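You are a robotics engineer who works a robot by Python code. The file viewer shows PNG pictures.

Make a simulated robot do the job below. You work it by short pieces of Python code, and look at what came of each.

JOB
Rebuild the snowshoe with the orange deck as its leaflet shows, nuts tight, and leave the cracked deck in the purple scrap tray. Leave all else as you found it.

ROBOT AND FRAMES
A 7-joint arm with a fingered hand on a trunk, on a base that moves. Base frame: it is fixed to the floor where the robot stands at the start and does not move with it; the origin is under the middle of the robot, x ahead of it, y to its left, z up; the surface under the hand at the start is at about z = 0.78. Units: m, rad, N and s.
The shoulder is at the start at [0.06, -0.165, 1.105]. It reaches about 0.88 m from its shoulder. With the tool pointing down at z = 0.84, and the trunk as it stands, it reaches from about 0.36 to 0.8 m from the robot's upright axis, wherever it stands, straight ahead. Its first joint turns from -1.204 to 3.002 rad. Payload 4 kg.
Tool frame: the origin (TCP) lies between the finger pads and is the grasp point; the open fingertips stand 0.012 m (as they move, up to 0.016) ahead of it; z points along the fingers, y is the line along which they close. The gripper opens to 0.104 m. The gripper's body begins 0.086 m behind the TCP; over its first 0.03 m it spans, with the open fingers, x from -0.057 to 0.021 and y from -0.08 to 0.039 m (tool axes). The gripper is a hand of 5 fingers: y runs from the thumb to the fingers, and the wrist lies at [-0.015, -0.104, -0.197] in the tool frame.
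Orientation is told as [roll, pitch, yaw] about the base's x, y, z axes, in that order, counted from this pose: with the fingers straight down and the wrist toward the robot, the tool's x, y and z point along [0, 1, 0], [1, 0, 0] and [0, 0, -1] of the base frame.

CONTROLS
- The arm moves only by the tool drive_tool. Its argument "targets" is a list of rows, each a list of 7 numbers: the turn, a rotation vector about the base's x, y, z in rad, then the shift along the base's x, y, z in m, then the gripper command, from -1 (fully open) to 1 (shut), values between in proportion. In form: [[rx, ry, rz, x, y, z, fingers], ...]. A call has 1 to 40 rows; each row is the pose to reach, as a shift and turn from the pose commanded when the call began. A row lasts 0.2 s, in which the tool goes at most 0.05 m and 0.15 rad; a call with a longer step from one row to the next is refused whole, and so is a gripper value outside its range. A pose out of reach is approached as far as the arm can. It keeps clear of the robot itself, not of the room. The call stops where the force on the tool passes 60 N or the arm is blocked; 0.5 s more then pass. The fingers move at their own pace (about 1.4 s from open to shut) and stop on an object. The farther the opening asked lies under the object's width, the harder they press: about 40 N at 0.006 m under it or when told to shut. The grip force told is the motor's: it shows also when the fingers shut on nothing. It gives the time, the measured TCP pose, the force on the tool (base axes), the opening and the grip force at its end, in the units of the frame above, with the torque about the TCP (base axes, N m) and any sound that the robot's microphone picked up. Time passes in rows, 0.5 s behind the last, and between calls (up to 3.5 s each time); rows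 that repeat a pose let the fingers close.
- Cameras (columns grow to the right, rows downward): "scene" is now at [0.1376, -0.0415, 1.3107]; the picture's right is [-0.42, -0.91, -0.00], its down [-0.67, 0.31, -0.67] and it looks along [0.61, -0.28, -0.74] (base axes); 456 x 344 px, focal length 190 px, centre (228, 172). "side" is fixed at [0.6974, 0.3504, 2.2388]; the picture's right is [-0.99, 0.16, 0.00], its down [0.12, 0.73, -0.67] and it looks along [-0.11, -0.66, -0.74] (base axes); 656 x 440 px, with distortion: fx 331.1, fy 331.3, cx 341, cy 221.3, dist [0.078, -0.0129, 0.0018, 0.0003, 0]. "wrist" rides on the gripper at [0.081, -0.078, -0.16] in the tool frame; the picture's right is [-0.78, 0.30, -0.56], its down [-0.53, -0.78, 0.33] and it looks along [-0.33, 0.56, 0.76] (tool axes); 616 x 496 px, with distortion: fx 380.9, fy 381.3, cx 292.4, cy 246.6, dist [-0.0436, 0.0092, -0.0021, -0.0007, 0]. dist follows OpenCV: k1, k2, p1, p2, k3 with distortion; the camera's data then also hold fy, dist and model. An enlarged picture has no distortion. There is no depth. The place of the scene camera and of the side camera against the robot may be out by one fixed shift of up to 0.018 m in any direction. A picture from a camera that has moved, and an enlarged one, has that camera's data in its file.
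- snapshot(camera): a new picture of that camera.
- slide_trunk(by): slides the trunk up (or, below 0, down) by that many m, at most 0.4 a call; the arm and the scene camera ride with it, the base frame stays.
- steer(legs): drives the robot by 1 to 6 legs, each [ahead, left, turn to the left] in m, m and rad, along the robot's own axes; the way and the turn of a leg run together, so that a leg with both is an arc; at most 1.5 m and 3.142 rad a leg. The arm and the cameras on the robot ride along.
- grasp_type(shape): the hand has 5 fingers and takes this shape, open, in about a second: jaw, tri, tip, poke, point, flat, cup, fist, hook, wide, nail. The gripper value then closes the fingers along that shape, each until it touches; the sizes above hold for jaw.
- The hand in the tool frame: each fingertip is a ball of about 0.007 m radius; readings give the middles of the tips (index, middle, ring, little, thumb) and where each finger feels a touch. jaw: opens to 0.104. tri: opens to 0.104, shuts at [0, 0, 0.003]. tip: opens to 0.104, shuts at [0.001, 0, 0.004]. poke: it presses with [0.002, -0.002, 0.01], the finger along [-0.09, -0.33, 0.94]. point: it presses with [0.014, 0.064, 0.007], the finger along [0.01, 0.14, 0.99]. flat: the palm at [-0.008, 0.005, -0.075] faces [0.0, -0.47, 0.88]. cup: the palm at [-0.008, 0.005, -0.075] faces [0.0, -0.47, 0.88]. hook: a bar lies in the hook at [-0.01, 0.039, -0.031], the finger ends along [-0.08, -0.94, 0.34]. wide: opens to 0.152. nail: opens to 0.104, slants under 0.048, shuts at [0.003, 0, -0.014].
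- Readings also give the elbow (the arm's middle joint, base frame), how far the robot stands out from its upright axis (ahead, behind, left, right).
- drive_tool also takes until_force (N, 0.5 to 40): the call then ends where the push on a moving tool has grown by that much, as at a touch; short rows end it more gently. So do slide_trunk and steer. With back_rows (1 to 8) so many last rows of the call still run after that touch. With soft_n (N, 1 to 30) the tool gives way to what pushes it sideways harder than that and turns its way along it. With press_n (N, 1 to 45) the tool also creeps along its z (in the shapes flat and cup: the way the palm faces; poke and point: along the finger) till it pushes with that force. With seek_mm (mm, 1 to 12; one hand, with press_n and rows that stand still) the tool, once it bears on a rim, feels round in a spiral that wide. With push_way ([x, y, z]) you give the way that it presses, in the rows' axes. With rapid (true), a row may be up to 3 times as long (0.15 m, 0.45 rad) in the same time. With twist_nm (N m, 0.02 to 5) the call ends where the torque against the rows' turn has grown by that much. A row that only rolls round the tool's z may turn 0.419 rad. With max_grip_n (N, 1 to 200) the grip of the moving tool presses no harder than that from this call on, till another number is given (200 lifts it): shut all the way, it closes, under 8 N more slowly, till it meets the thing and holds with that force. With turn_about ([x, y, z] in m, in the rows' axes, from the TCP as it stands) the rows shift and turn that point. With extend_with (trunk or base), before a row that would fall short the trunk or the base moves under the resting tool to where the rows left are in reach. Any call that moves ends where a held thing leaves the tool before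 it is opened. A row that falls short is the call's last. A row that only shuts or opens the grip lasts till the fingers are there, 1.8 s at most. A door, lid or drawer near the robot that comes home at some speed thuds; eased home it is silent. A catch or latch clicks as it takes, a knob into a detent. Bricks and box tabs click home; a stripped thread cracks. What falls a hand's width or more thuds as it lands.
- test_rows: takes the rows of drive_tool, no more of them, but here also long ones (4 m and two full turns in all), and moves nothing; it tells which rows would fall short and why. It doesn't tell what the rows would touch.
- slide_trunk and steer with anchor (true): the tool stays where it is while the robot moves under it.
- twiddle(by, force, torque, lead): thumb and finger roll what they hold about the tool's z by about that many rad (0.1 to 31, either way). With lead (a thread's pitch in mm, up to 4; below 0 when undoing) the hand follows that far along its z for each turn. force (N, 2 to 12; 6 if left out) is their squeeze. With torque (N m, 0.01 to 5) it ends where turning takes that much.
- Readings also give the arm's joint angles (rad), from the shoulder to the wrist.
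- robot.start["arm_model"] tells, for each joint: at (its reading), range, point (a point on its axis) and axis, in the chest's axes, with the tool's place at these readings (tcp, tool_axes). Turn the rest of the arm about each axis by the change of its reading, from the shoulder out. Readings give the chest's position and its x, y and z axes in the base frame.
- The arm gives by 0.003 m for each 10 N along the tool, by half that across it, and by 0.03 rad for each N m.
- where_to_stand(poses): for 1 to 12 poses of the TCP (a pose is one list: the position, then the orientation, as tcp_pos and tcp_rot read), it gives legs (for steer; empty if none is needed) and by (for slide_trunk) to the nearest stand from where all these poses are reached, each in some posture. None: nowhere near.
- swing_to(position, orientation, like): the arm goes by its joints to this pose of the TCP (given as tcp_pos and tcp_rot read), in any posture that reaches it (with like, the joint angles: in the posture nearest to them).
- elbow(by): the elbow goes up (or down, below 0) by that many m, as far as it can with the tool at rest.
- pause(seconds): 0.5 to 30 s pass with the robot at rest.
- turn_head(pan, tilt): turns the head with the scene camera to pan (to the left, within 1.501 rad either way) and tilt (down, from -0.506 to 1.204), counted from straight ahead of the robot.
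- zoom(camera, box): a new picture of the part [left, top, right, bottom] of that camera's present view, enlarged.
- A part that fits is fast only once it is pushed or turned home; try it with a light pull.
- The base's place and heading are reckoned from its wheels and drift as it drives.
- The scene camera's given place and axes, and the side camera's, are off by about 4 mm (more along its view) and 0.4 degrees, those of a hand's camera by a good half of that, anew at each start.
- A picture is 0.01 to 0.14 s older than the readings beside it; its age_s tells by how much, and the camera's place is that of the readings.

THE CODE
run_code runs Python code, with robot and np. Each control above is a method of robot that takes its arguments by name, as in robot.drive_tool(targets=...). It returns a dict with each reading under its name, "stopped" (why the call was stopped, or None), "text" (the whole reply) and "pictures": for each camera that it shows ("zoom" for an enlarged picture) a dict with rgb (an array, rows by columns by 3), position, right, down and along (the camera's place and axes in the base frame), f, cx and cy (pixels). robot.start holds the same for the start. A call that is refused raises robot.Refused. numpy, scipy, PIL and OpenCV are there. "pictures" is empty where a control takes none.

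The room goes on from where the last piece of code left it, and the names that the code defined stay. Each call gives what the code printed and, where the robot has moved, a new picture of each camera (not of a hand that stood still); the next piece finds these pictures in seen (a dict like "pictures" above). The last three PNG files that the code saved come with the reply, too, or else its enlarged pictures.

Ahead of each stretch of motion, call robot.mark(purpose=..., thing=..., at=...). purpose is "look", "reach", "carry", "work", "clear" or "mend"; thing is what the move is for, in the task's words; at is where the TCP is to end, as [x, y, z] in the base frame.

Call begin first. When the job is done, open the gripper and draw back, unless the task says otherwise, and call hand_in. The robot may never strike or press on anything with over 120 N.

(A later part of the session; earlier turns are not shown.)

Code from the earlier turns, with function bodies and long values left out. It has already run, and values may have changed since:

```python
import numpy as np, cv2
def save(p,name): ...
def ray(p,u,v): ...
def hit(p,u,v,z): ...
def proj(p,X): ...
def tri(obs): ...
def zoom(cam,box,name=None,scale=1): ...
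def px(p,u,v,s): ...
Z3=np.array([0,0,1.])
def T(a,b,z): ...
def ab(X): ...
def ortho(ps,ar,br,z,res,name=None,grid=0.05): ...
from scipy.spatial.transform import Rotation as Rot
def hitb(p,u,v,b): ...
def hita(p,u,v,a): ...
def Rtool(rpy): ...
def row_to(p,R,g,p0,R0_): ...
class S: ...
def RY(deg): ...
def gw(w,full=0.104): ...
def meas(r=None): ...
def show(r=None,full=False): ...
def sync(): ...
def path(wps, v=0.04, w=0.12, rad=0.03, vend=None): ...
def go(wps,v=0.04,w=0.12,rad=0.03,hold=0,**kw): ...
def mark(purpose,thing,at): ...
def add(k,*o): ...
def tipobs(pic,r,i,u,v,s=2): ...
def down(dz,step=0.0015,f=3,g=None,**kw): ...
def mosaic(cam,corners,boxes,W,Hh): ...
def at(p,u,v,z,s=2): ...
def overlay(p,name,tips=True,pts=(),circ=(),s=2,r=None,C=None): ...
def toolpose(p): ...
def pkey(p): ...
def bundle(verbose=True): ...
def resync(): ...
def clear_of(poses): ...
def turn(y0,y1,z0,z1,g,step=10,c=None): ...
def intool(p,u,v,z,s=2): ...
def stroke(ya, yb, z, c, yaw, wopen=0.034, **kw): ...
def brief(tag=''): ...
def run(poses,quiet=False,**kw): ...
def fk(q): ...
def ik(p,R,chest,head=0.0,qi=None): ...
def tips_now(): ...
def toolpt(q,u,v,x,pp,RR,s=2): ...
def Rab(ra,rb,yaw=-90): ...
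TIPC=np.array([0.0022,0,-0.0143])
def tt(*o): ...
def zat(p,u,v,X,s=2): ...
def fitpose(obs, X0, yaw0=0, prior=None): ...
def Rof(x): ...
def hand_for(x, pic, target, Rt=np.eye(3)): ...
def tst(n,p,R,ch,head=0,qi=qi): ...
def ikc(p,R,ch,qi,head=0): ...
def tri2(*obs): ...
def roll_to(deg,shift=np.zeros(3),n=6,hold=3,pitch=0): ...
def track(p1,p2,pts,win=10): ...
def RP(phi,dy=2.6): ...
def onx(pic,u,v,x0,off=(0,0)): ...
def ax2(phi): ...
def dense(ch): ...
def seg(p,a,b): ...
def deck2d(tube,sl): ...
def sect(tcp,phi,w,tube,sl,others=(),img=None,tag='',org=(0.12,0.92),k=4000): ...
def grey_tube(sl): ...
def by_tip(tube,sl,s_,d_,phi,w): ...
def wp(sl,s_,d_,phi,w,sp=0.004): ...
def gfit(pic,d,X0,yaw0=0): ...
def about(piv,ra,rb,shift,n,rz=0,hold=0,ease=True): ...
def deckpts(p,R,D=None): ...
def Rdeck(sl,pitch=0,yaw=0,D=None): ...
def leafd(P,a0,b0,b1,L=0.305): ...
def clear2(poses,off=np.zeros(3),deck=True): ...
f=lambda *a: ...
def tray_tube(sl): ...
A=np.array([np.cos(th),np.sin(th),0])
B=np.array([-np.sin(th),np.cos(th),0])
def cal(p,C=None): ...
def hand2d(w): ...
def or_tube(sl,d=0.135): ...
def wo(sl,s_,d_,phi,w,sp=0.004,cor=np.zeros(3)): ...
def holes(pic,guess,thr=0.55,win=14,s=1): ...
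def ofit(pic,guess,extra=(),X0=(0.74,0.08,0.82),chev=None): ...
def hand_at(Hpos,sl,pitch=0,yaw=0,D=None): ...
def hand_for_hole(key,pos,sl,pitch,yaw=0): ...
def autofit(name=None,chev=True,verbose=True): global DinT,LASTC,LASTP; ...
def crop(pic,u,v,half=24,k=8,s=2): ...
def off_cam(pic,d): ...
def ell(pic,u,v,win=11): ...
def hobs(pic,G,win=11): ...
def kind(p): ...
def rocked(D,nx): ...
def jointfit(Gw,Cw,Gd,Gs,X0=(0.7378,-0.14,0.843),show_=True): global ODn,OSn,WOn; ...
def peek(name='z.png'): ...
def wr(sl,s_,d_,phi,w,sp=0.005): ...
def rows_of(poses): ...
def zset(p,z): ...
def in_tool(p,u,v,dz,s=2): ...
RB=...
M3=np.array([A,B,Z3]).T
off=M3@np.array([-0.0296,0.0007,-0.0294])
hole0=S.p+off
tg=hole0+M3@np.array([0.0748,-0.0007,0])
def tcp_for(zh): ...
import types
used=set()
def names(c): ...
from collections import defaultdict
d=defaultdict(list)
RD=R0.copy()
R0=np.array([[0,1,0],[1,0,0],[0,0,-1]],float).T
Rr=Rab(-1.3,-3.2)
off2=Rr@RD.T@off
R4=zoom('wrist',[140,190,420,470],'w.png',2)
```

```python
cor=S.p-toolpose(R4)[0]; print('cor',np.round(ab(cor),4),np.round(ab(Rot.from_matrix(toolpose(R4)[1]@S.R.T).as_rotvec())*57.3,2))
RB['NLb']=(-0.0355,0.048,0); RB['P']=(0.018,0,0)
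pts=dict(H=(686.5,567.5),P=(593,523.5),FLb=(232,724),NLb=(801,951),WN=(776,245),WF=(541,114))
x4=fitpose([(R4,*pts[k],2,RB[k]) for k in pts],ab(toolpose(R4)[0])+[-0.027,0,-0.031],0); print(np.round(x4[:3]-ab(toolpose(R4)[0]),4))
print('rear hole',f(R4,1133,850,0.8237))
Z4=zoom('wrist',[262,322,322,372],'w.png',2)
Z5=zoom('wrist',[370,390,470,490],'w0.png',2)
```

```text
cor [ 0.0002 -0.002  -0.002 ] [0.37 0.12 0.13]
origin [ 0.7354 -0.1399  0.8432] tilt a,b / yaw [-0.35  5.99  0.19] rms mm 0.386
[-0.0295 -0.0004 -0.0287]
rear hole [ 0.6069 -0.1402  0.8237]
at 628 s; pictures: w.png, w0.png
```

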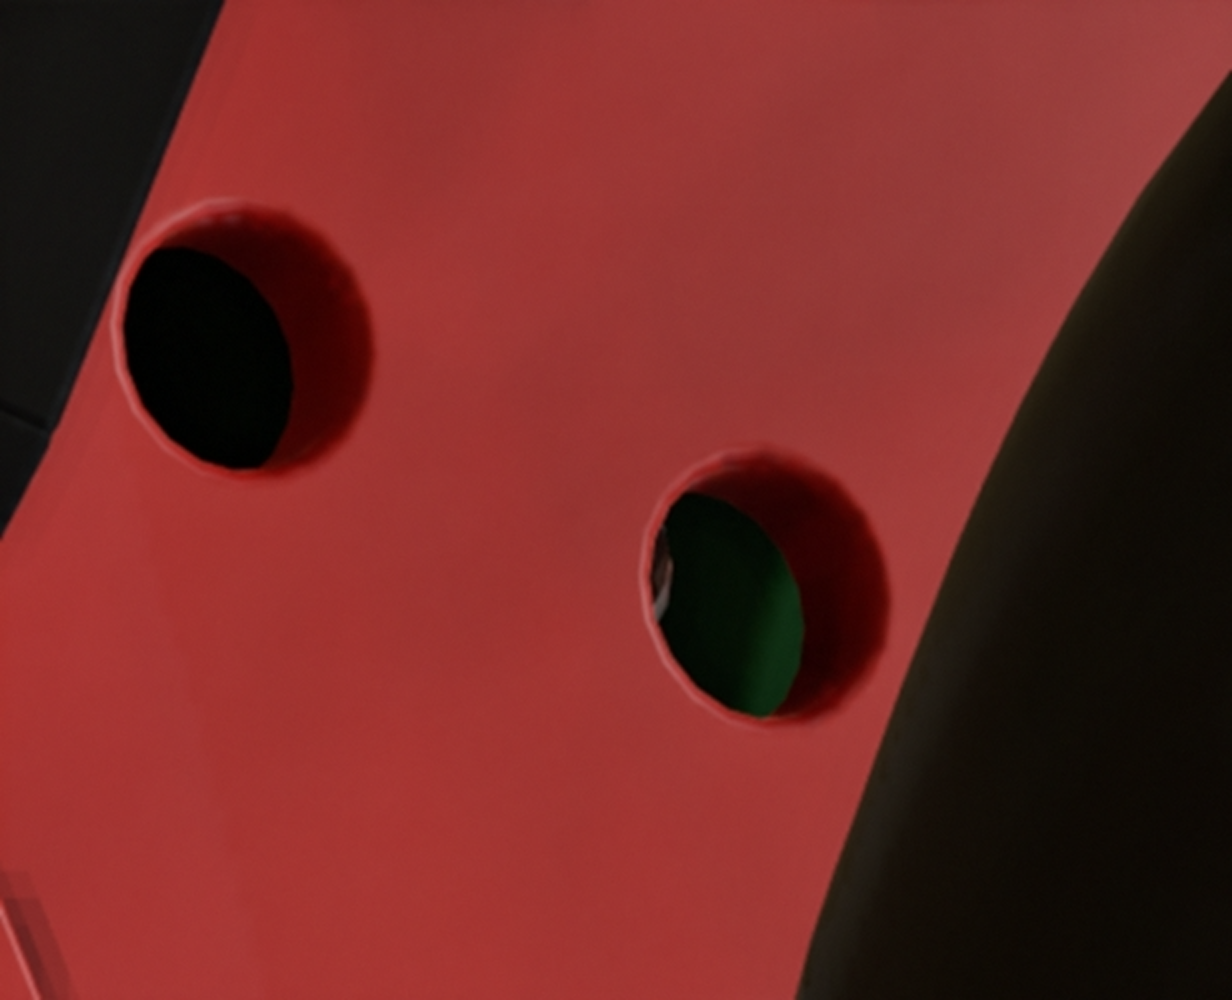

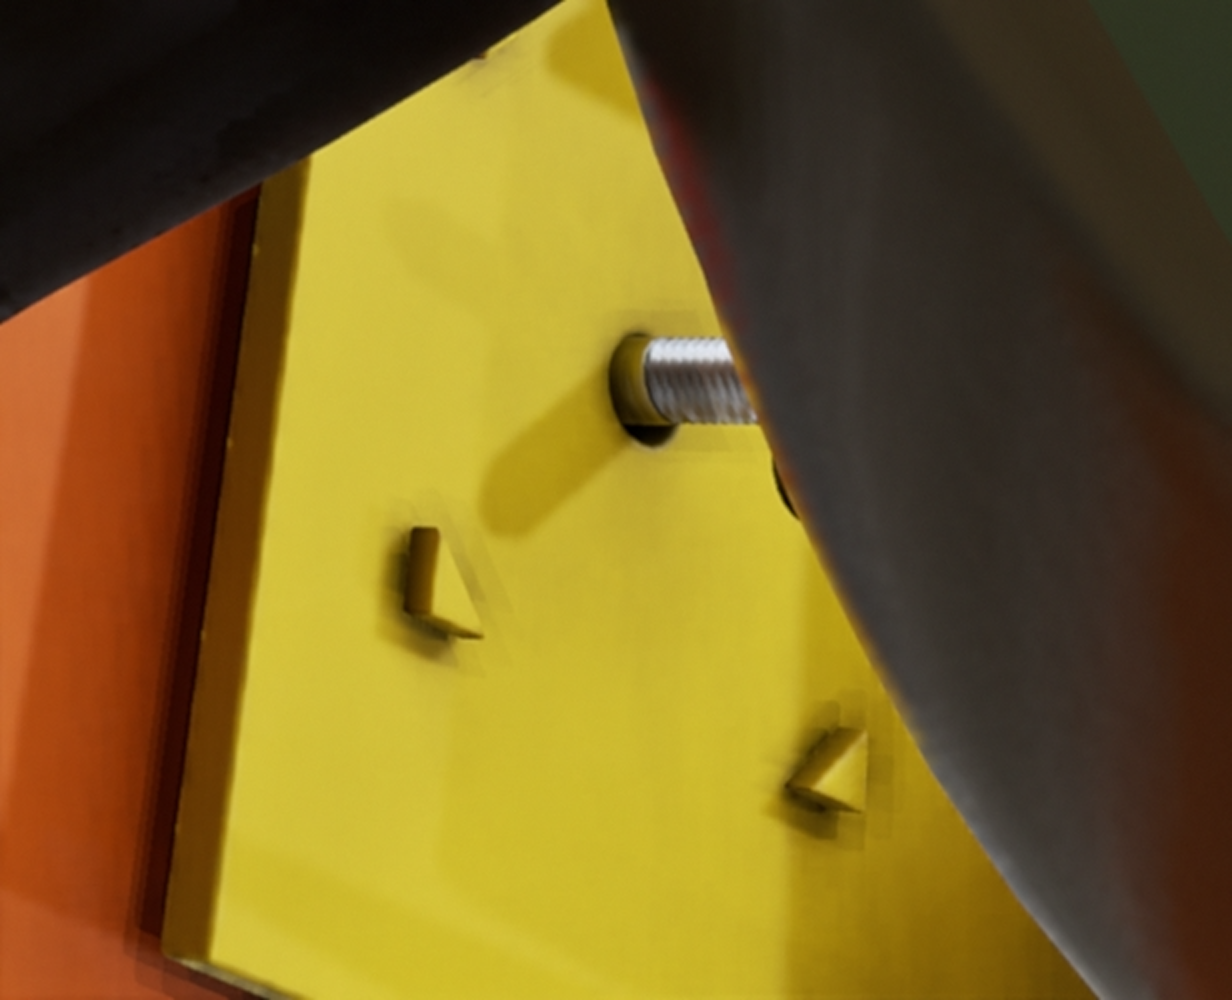

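```python
p1=S.p+Z3*0.003; p2=p1+A*0.0022-B*0.0003
mark('mend','red binding',p2)
r=run([(S.p+Z3*0.002,Rr,1.0),(p1+A*0.0006,Rr,1.0),(p2,Rr,1.0),(p2,Rr,1.0)],quiet=True); brief()
R5=zoom('wrist',[140,190,420,470],'w.png',2)
Z4=zoom('wrist',[262,322,322,372],'w0.png',2)
```

```text
629.0 None [ 0.7685 -0.141   0.8729] F [ 1.   0.1 -0.7] Mz 0.0 w 0.0933 g 18.1 [[0.0086, 0.0477, 0.0058], [-0.0087, 0.0482, 0.0054], None, None, [-0.0006, -0.0473, 0.0037]]
at 629 s; pictures: scene, wrist, side, w.png, w0.png
```

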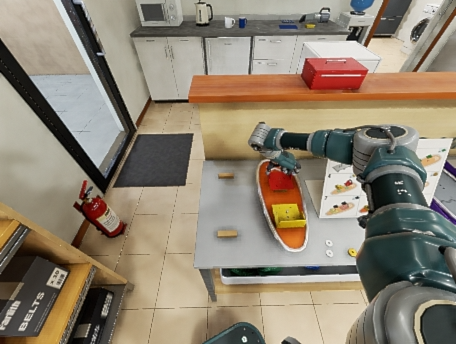

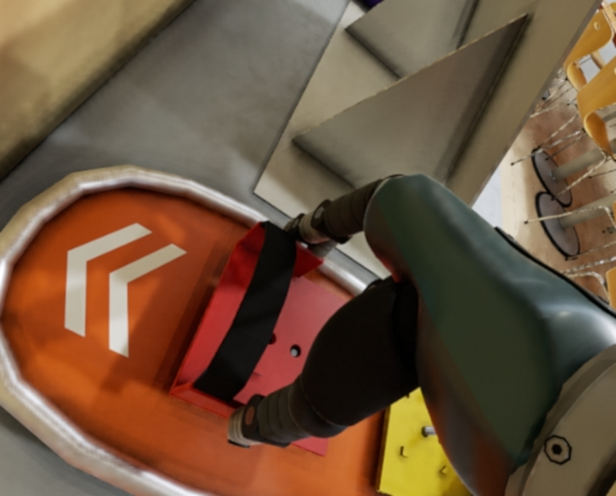

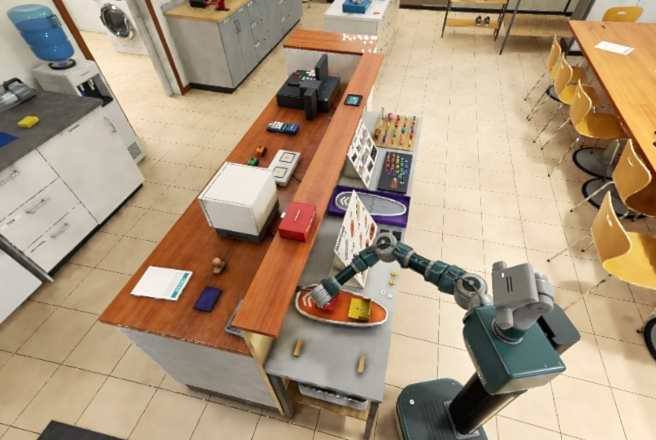

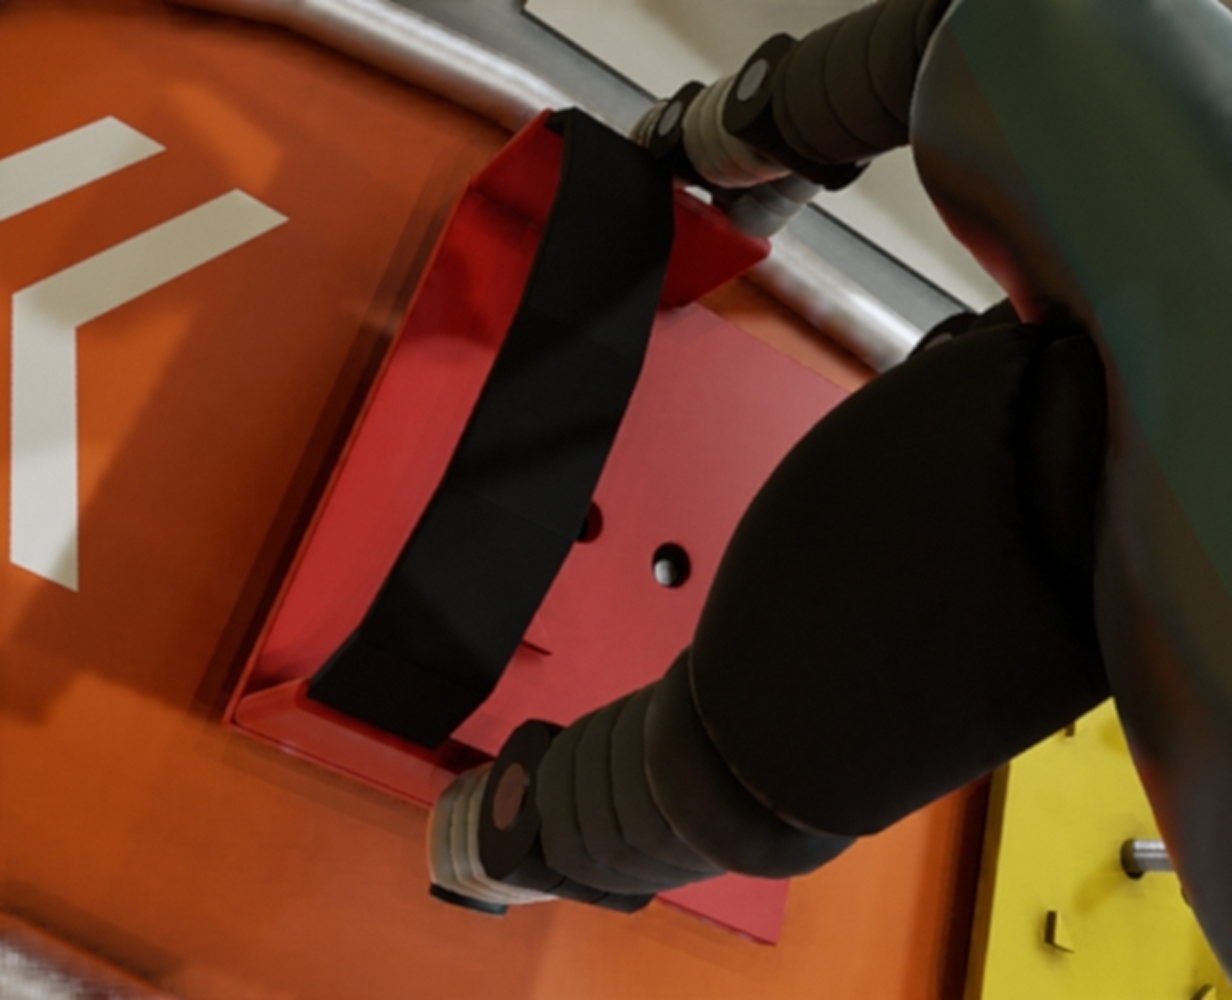

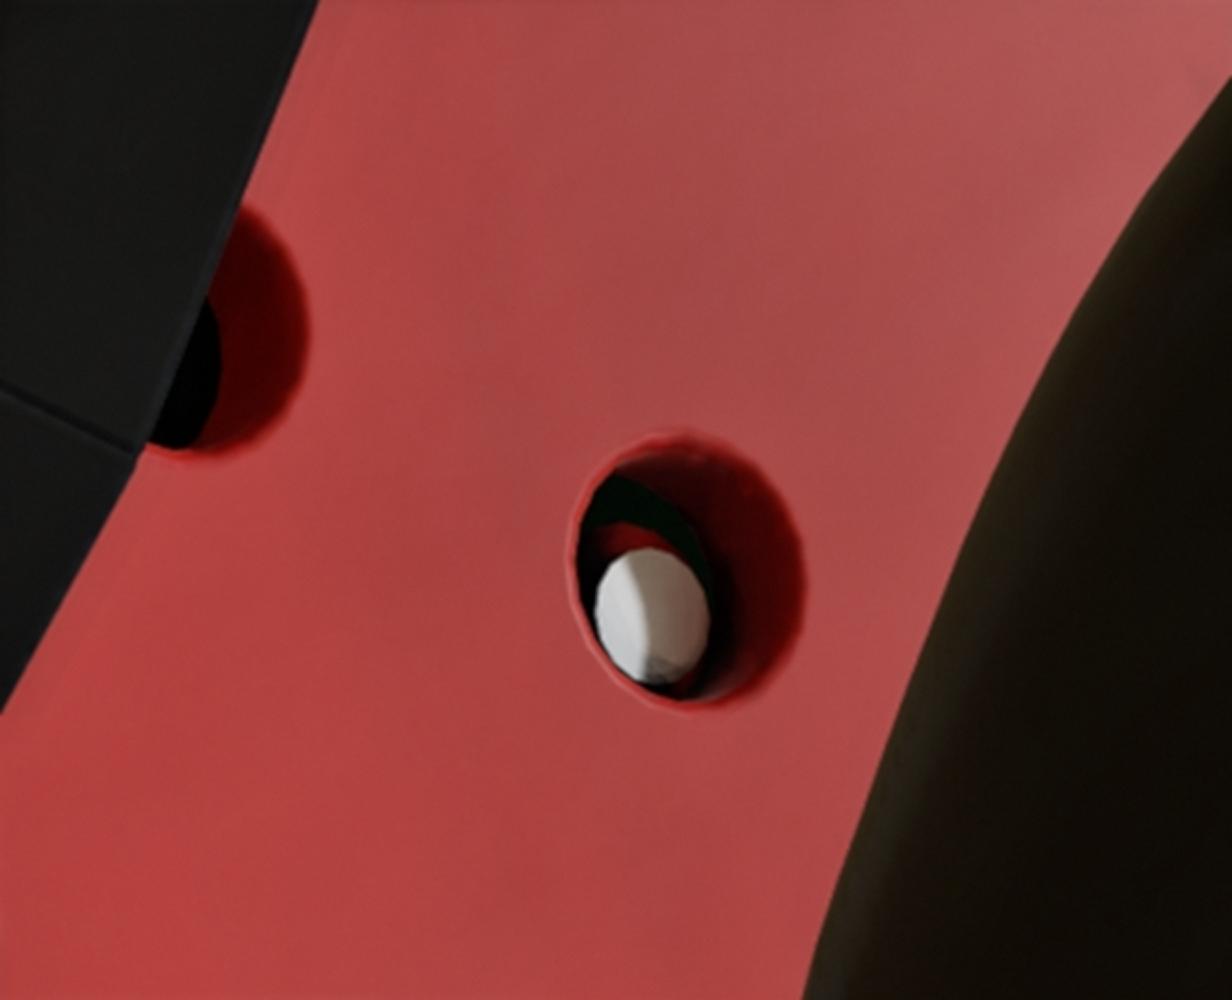

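```python
Q=S.p-A*0.0008+B*0.0002
mark('carry','red binding',zset(Q,0.8545))
r=run([(zset(Q,z),Rr,1.0) for z in (0.8715,0.869,0.866,0.863,0.860,0.858,0.856,0.8545)],quiet=True,until_force=5); brief()
R6=zoom('wrist',[140,190,420,470],'w.png',2)
p=zoom('scene',[255,140,335,240],'c.png',2)
```

```text
630.9 None [ 0.766  -0.1404  0.8569] F [ 0.8  0.  -0.4] Mz -0.02 w 0.0933 g 18.0 [[0.0084, 0.0486, 0.0059], [-0.0093, 0.0478, 0.0051], None, None, [0.0001, -0.0476, 0.0029]]
at 631 s; pictures: scene, wrist, side, w.png, c.png
```

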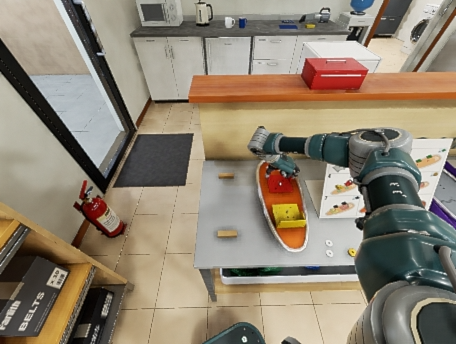

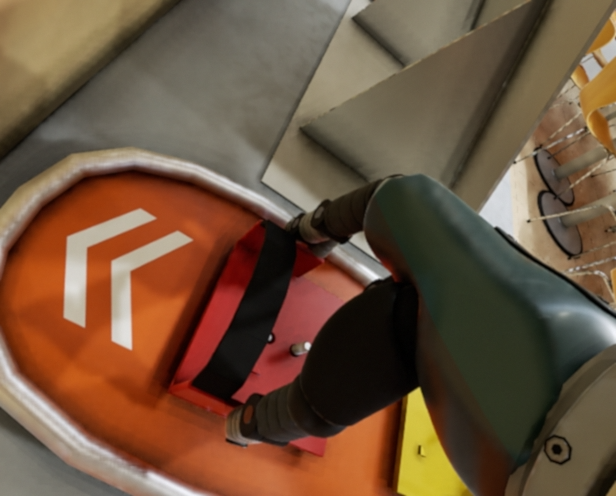

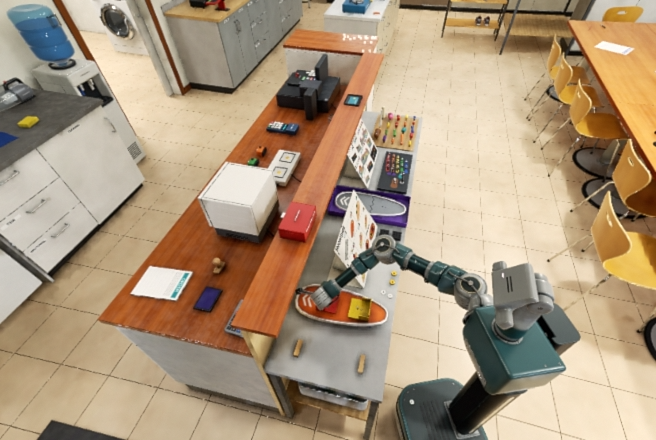

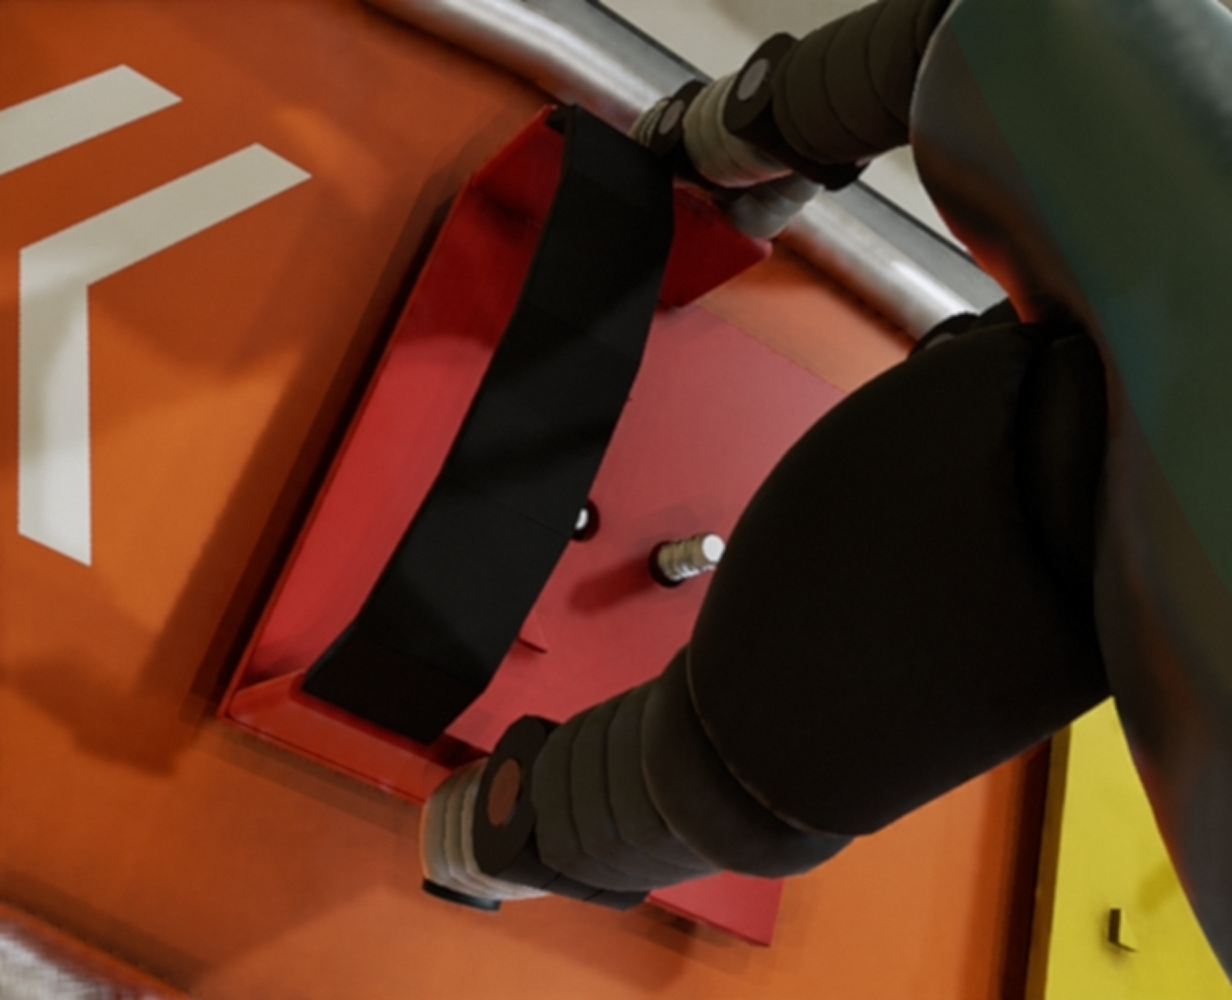

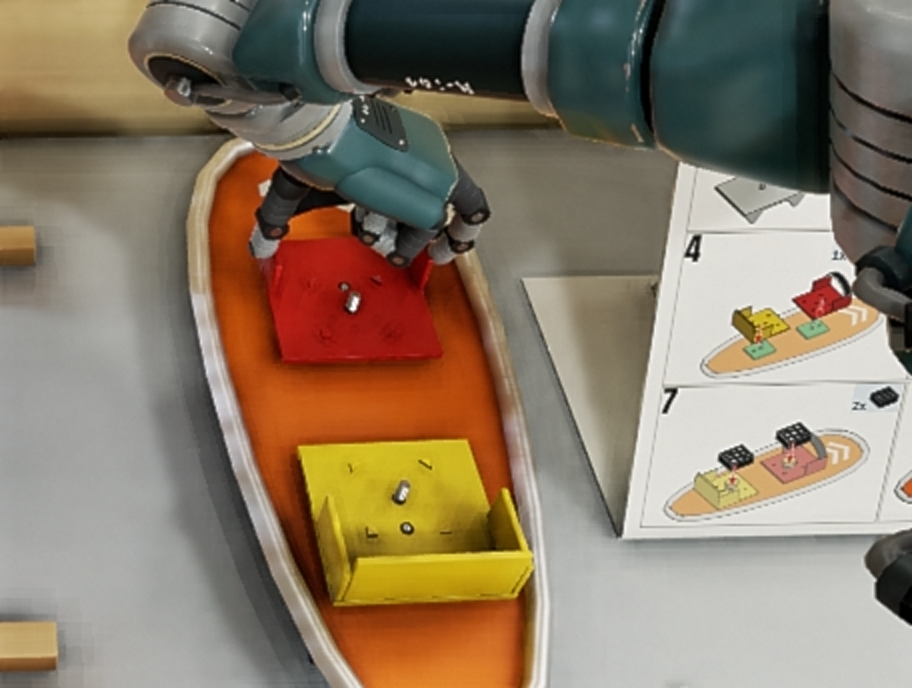

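```python
mark('clear','red binding',T(0.755,-0.1415,0.90))
r=run([(S.p.copy(),Rr,-1.0)]+[(zset(Q,z),Rr,-1.0) for z in (0.86,0.874)]+[(T(0.763,-0.1415,0.889),Rab(-0.6,-1.6),-1.0),(T(0.75,-0.1415,0.90),RD,-1.0)],quiet=True); brief()
R7=zoom('wrist',[60,190,360,490],'w0.png',2)
print(TIPC)
RWy=Rab(-1.3,4.6); RWr=Rab(-0.1,-5,-88.5)
def tcp_n(a,b,z,R): return T(a,b,z)-R@np.array(TIPC)
Q=tcp_n(0.503,-0.274,0.835,RWy)
mark('reach','white washer',Q)
r=go([(T(0.62,-0.16,0.90),RD,-1.0),(T(0.515,-0.255,0.885),RWy,-1.0),(Q,RWy,-1.0,0.03)],quiet=True); brief()
r=robot.grasp_type(shape='nail'); S.r=r; S.g=-1.0; brief()
W1=zoom('wrist',[160,200,420,440],'w.png',2)
```

```text
637.2 None [ 0.7507 -0.1401  0.9012] F [-0.4  0.2 -0.2] Mz -0.02 w 0.0941 g 0.1 None 
[ 0.0022  0.     -0.0143]
 640.0 None [ 0.499  -0.2758  0.8234] F [-0.3  0.5  0.1] Mz 0.0 w 0.0941 g 0.2 None 
 641.1 None [ 0.499  -0.2755  0.823 ] F [-0.3 -0.5  0.3] Mz 0.02 w 0.0952 g 0.1 None
at 642 s; pictures: scene, wrist, side, w0.png, w.png
```

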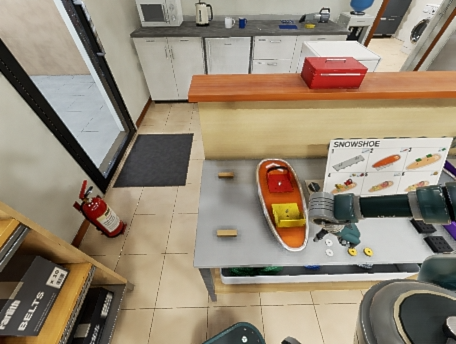

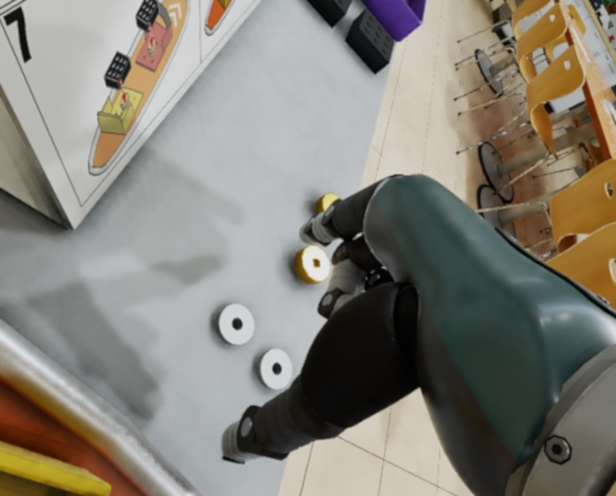

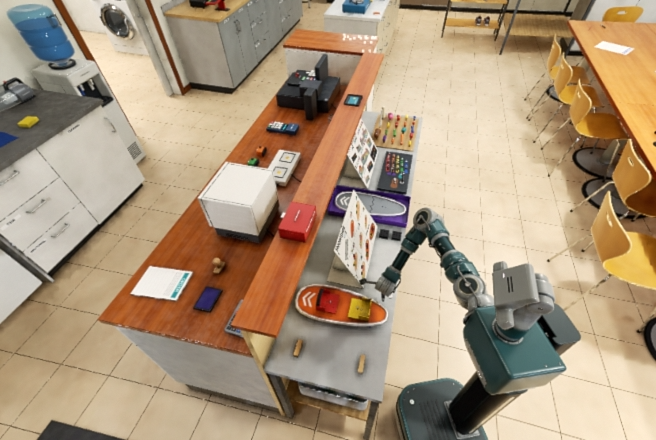

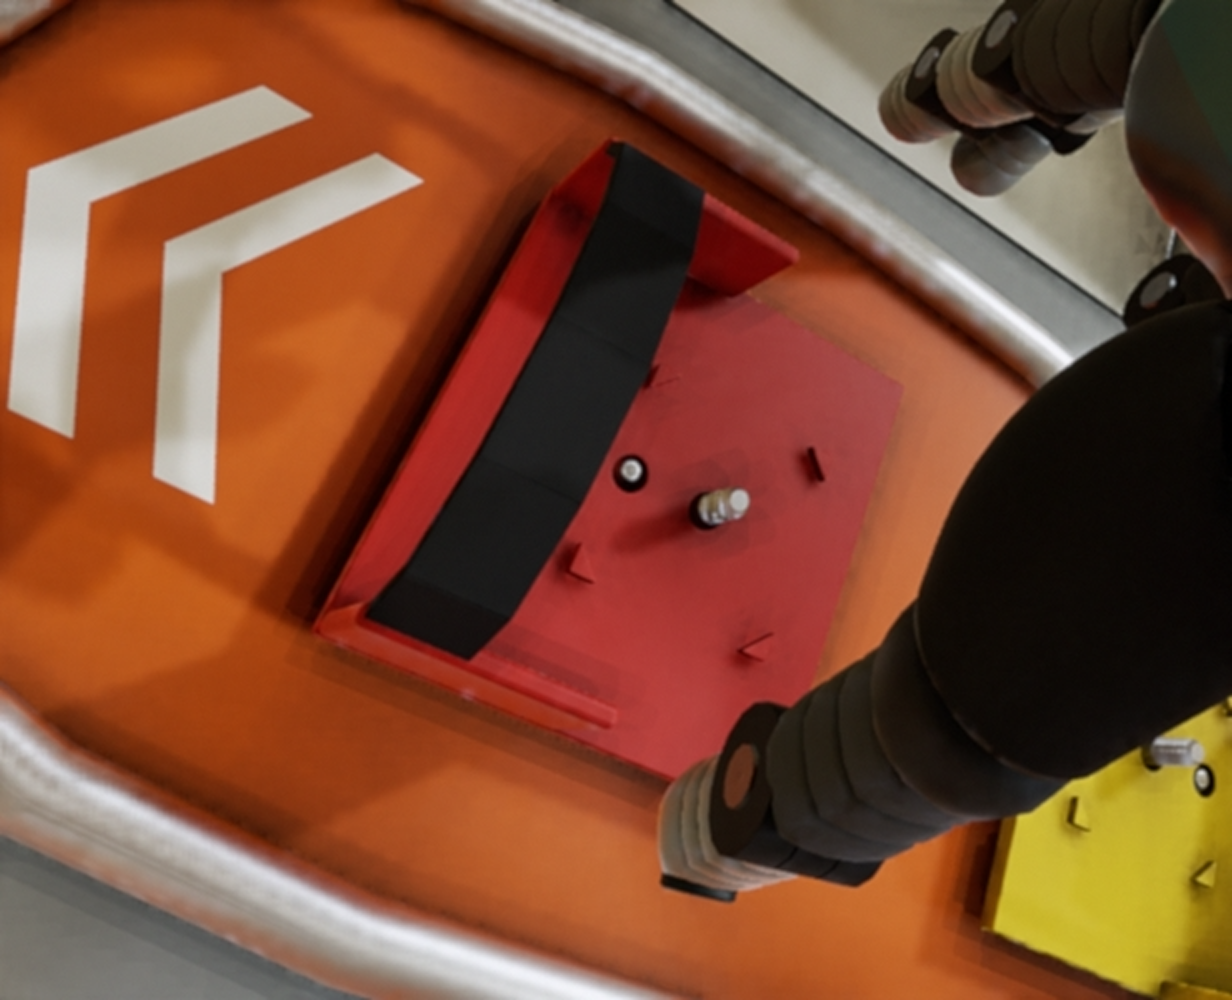

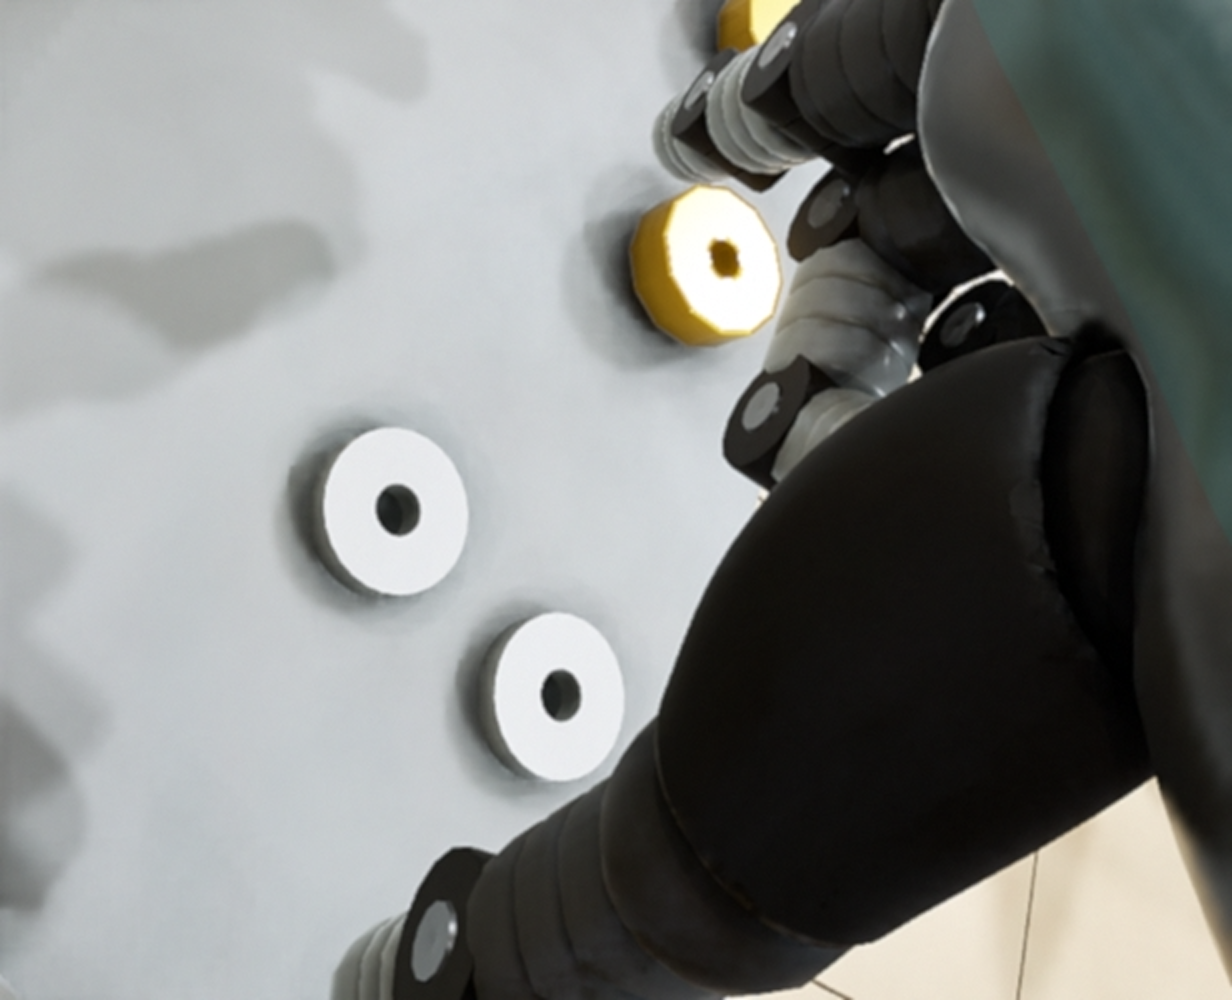

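```python
cor=S.p-toolpose(W1)[0]; print('cor',np.round(ab(cor),4),np.round(ab(Rot.from_matrix(toolpose(W1)[1]@S.R.T).as_rotvec())*57.3,2))
print('w1',f(W1,398,509,0.7865),'w2',f(W1,561,695,0.7865),'nut2',f(W1,724,259,0.7918))
print('front stud',f(R7,738,499,0.8385),'rear',f(R7,1196,752,0.8385))
r=robot.test_rows(targets=[[0,0,0,0,0,0,gw(0.033)]]); print(r['text'])
```

```text
cor [ 0.0011  0.0014 -0.0025] [ 0.03  0.05 -0.24]
w1 [ 0.5042 -0.2758  0.7865] w2 [ 0.4693 -0.2644  0.7865] nut2 [ 0.4678 -0.3418  0.7918]
front stud [ 0.7379 -0.1409  0.8385] rear [ 0.6076 -0.1409  0.8385]
every row is in reach
fingertips at the last pose, as now bent (base frame): [[0.328, -0.502, 0.82], [0.348, -0.443, 0.869], [0.335, -0.434, 0.878], [0.325, -0.428, 0.886], [0.374, -0.395, 0.82]]
at 644 s; pictures: scene, wrist, side
```

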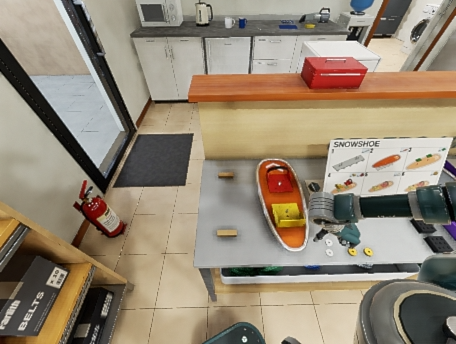

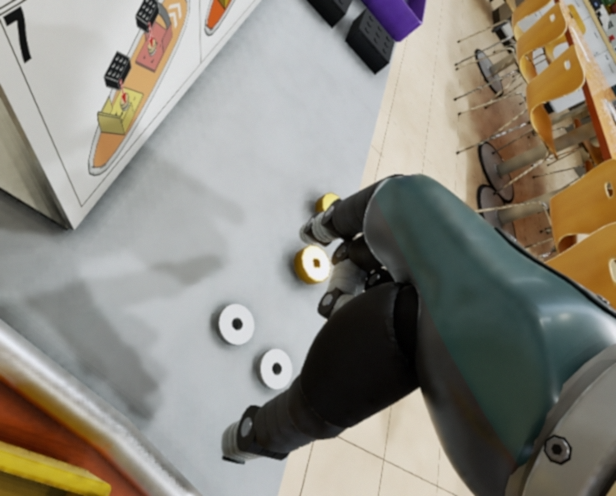

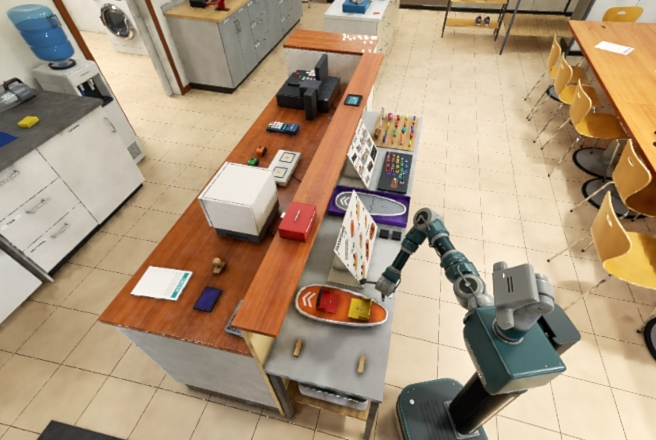

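```python
gn=gw(0.033)
Q=tcp_n(0.505,-0.2745,0.7935,RWy)
mark('reach','white washer',zset(Q,0.774))
r=go([(zset(Q,0.80),RWy,gn,0.005),(Q,RWy,gn,0.007)],quiet=True,hold=1); brief()
W2=zoom('wrist',[200,230,380,410],'w.png',2)
t=ab(np.array(r['fingertips'])) if 'fingertips' in r else None
print([k for k in r if 'finger' in k]); print(t)
```

```text
646.5 None [ 0.4996 -0.2757  0.7798] F [0.5 0.6 0.7] Mz 0.01 w 0.0333 g 0.2 None 
['fingertips']
[[-0.00725409  0.02267947 -0.0143    ]
 [-0.00669917 -0.0074546  -0.0476    ]
 [-0.02003995 -0.01667815 -0.0554    ]
 [-0.0300536  -0.02022452 -0.0609    ]
 [ 0.01095621 -0.02217524 -0.0155    ]]
at 647 s; pictures: scene, wrist, side, w.png
```

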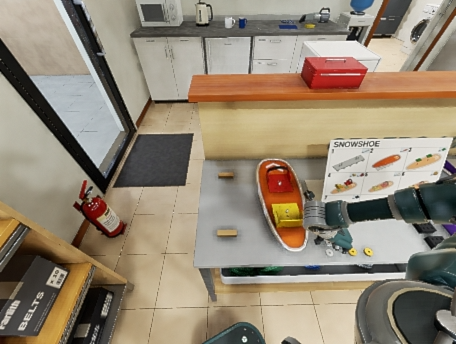

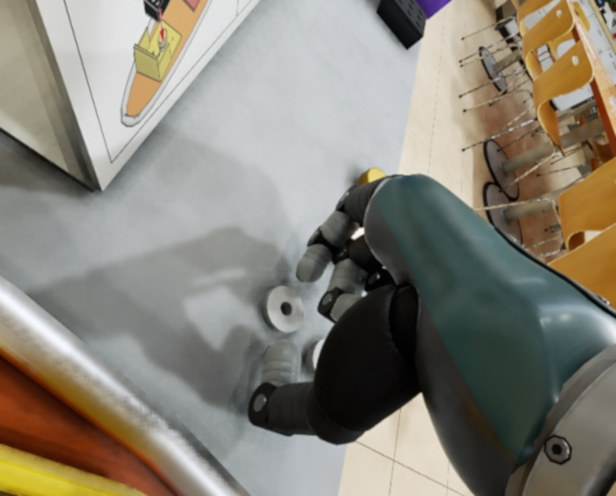

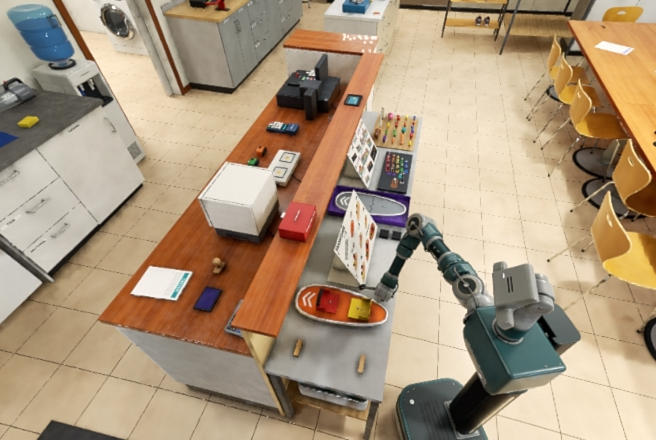

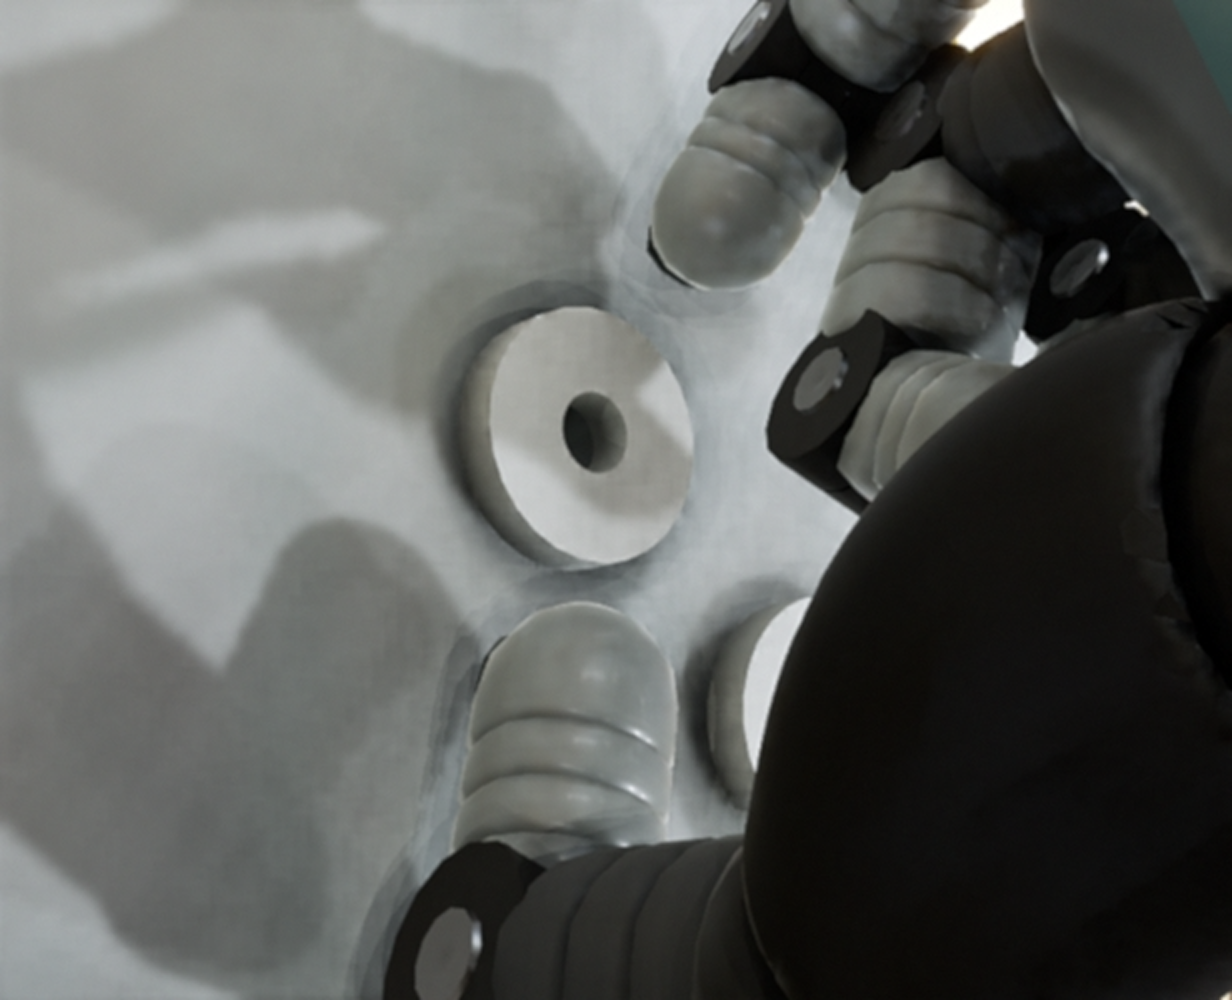

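```python
def tipmid(pic,r):
    pp,Rr_=toolpose(pic); t=np.array(r['fingertips']); return ab(pp+Rr_@t[0]),ab(pp+Rr_@t[4]),ab(pp+Rr_@((t[0]+t[4])/2))
print(np.round(tipmid(W2,r),4)); print(r['fingertips'])
print(f(W2,595,432,0.7865),f(W2,595,432,0.7875), np.round(ab(S.p-toolpose(W2)[0]),4))
```

```text
[[ 0.5043 -0.2969  0.7943]
 [ 0.5035 -0.2484  0.7945]
 [ 0.5039 -0.2727  0.7944]]
[[0.0023, 0.0237, -0.0143], [-0.0091, -0.0042, -0.0476], [-0.025, -0.0074, -0.0554], [-0.0356, -0.0067, -0.0609], [0.0013, -0.0247, -0.0155]]
[ 0.5053 -0.2747  0.7865] [ 0.506  -0.2741  0.7875] [ 0.0008 -0.0014 -0.0003]
at 647 s; pictures: none, as the robot has not moved
```

```python
P=S.p+A*0.0015-B*0.0015
r=run([(P-Z3*0.002,RWy,gn),(P-Z3*0.004,RWy,gn)],quiet=True); brief()
Pc,Rc=S.p.copy(),S.R.copy()
r=run([(S.p.copy(),S.R,gn)]*6,quiet=True,press_n=4); brief()
r=run([(S.p.copy(),S.R,1.0)]*2,quiet=True,press_n=3,max_grip_n=8); brief()
mark('carry','white washer',tcp_n(0.6076,-0.1405,0.836,RWy))
p0=S.p.copy()
r=run([(p0+Z3*d,S.R,1.0) for d in (0.003,0.008,0.015,0.023)],quiet=True); brief()
W3=zoom('wrist',[200,230,380,410],'w.png',2)
```

```text
647.2 None [ 0.503  -0.2751  0.7758] F [0.  0.7 0.4] Mz 0.01 w 0.0326 g 0.1 None 
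 648.7 None [ 0.5031 -0.277   0.7727] F [-1.2  0.2  3.5] Mz -0.01 w 0.0336 g 0.1 [[0.0063, 0.0196, -0.0067], None, None, None, [0.0024, -0.0249, -0.0082]] 
 649.6 None [ 0.5039 -0.2761  0.7739] F [ 0.4 -1.8  4.2] Mz 0.01 w 0.0179 g 4.5 [[0.0026, 0.0105, -0.0084], None, None, None, [0.0023, -0.0128, -0.0106]] 
 650.9 None [ 0.5034 -0.2764  0.7966] F [-0.   0.9 -0.2] Mz 0.0 w 0.0158 g 7.7 [[-0.0012, 0.01, -0.0078], None, None, None, [0.0017, -0.0121, -0.008]]
at 651 s; pictures: scene, wrist, side, w.png
```

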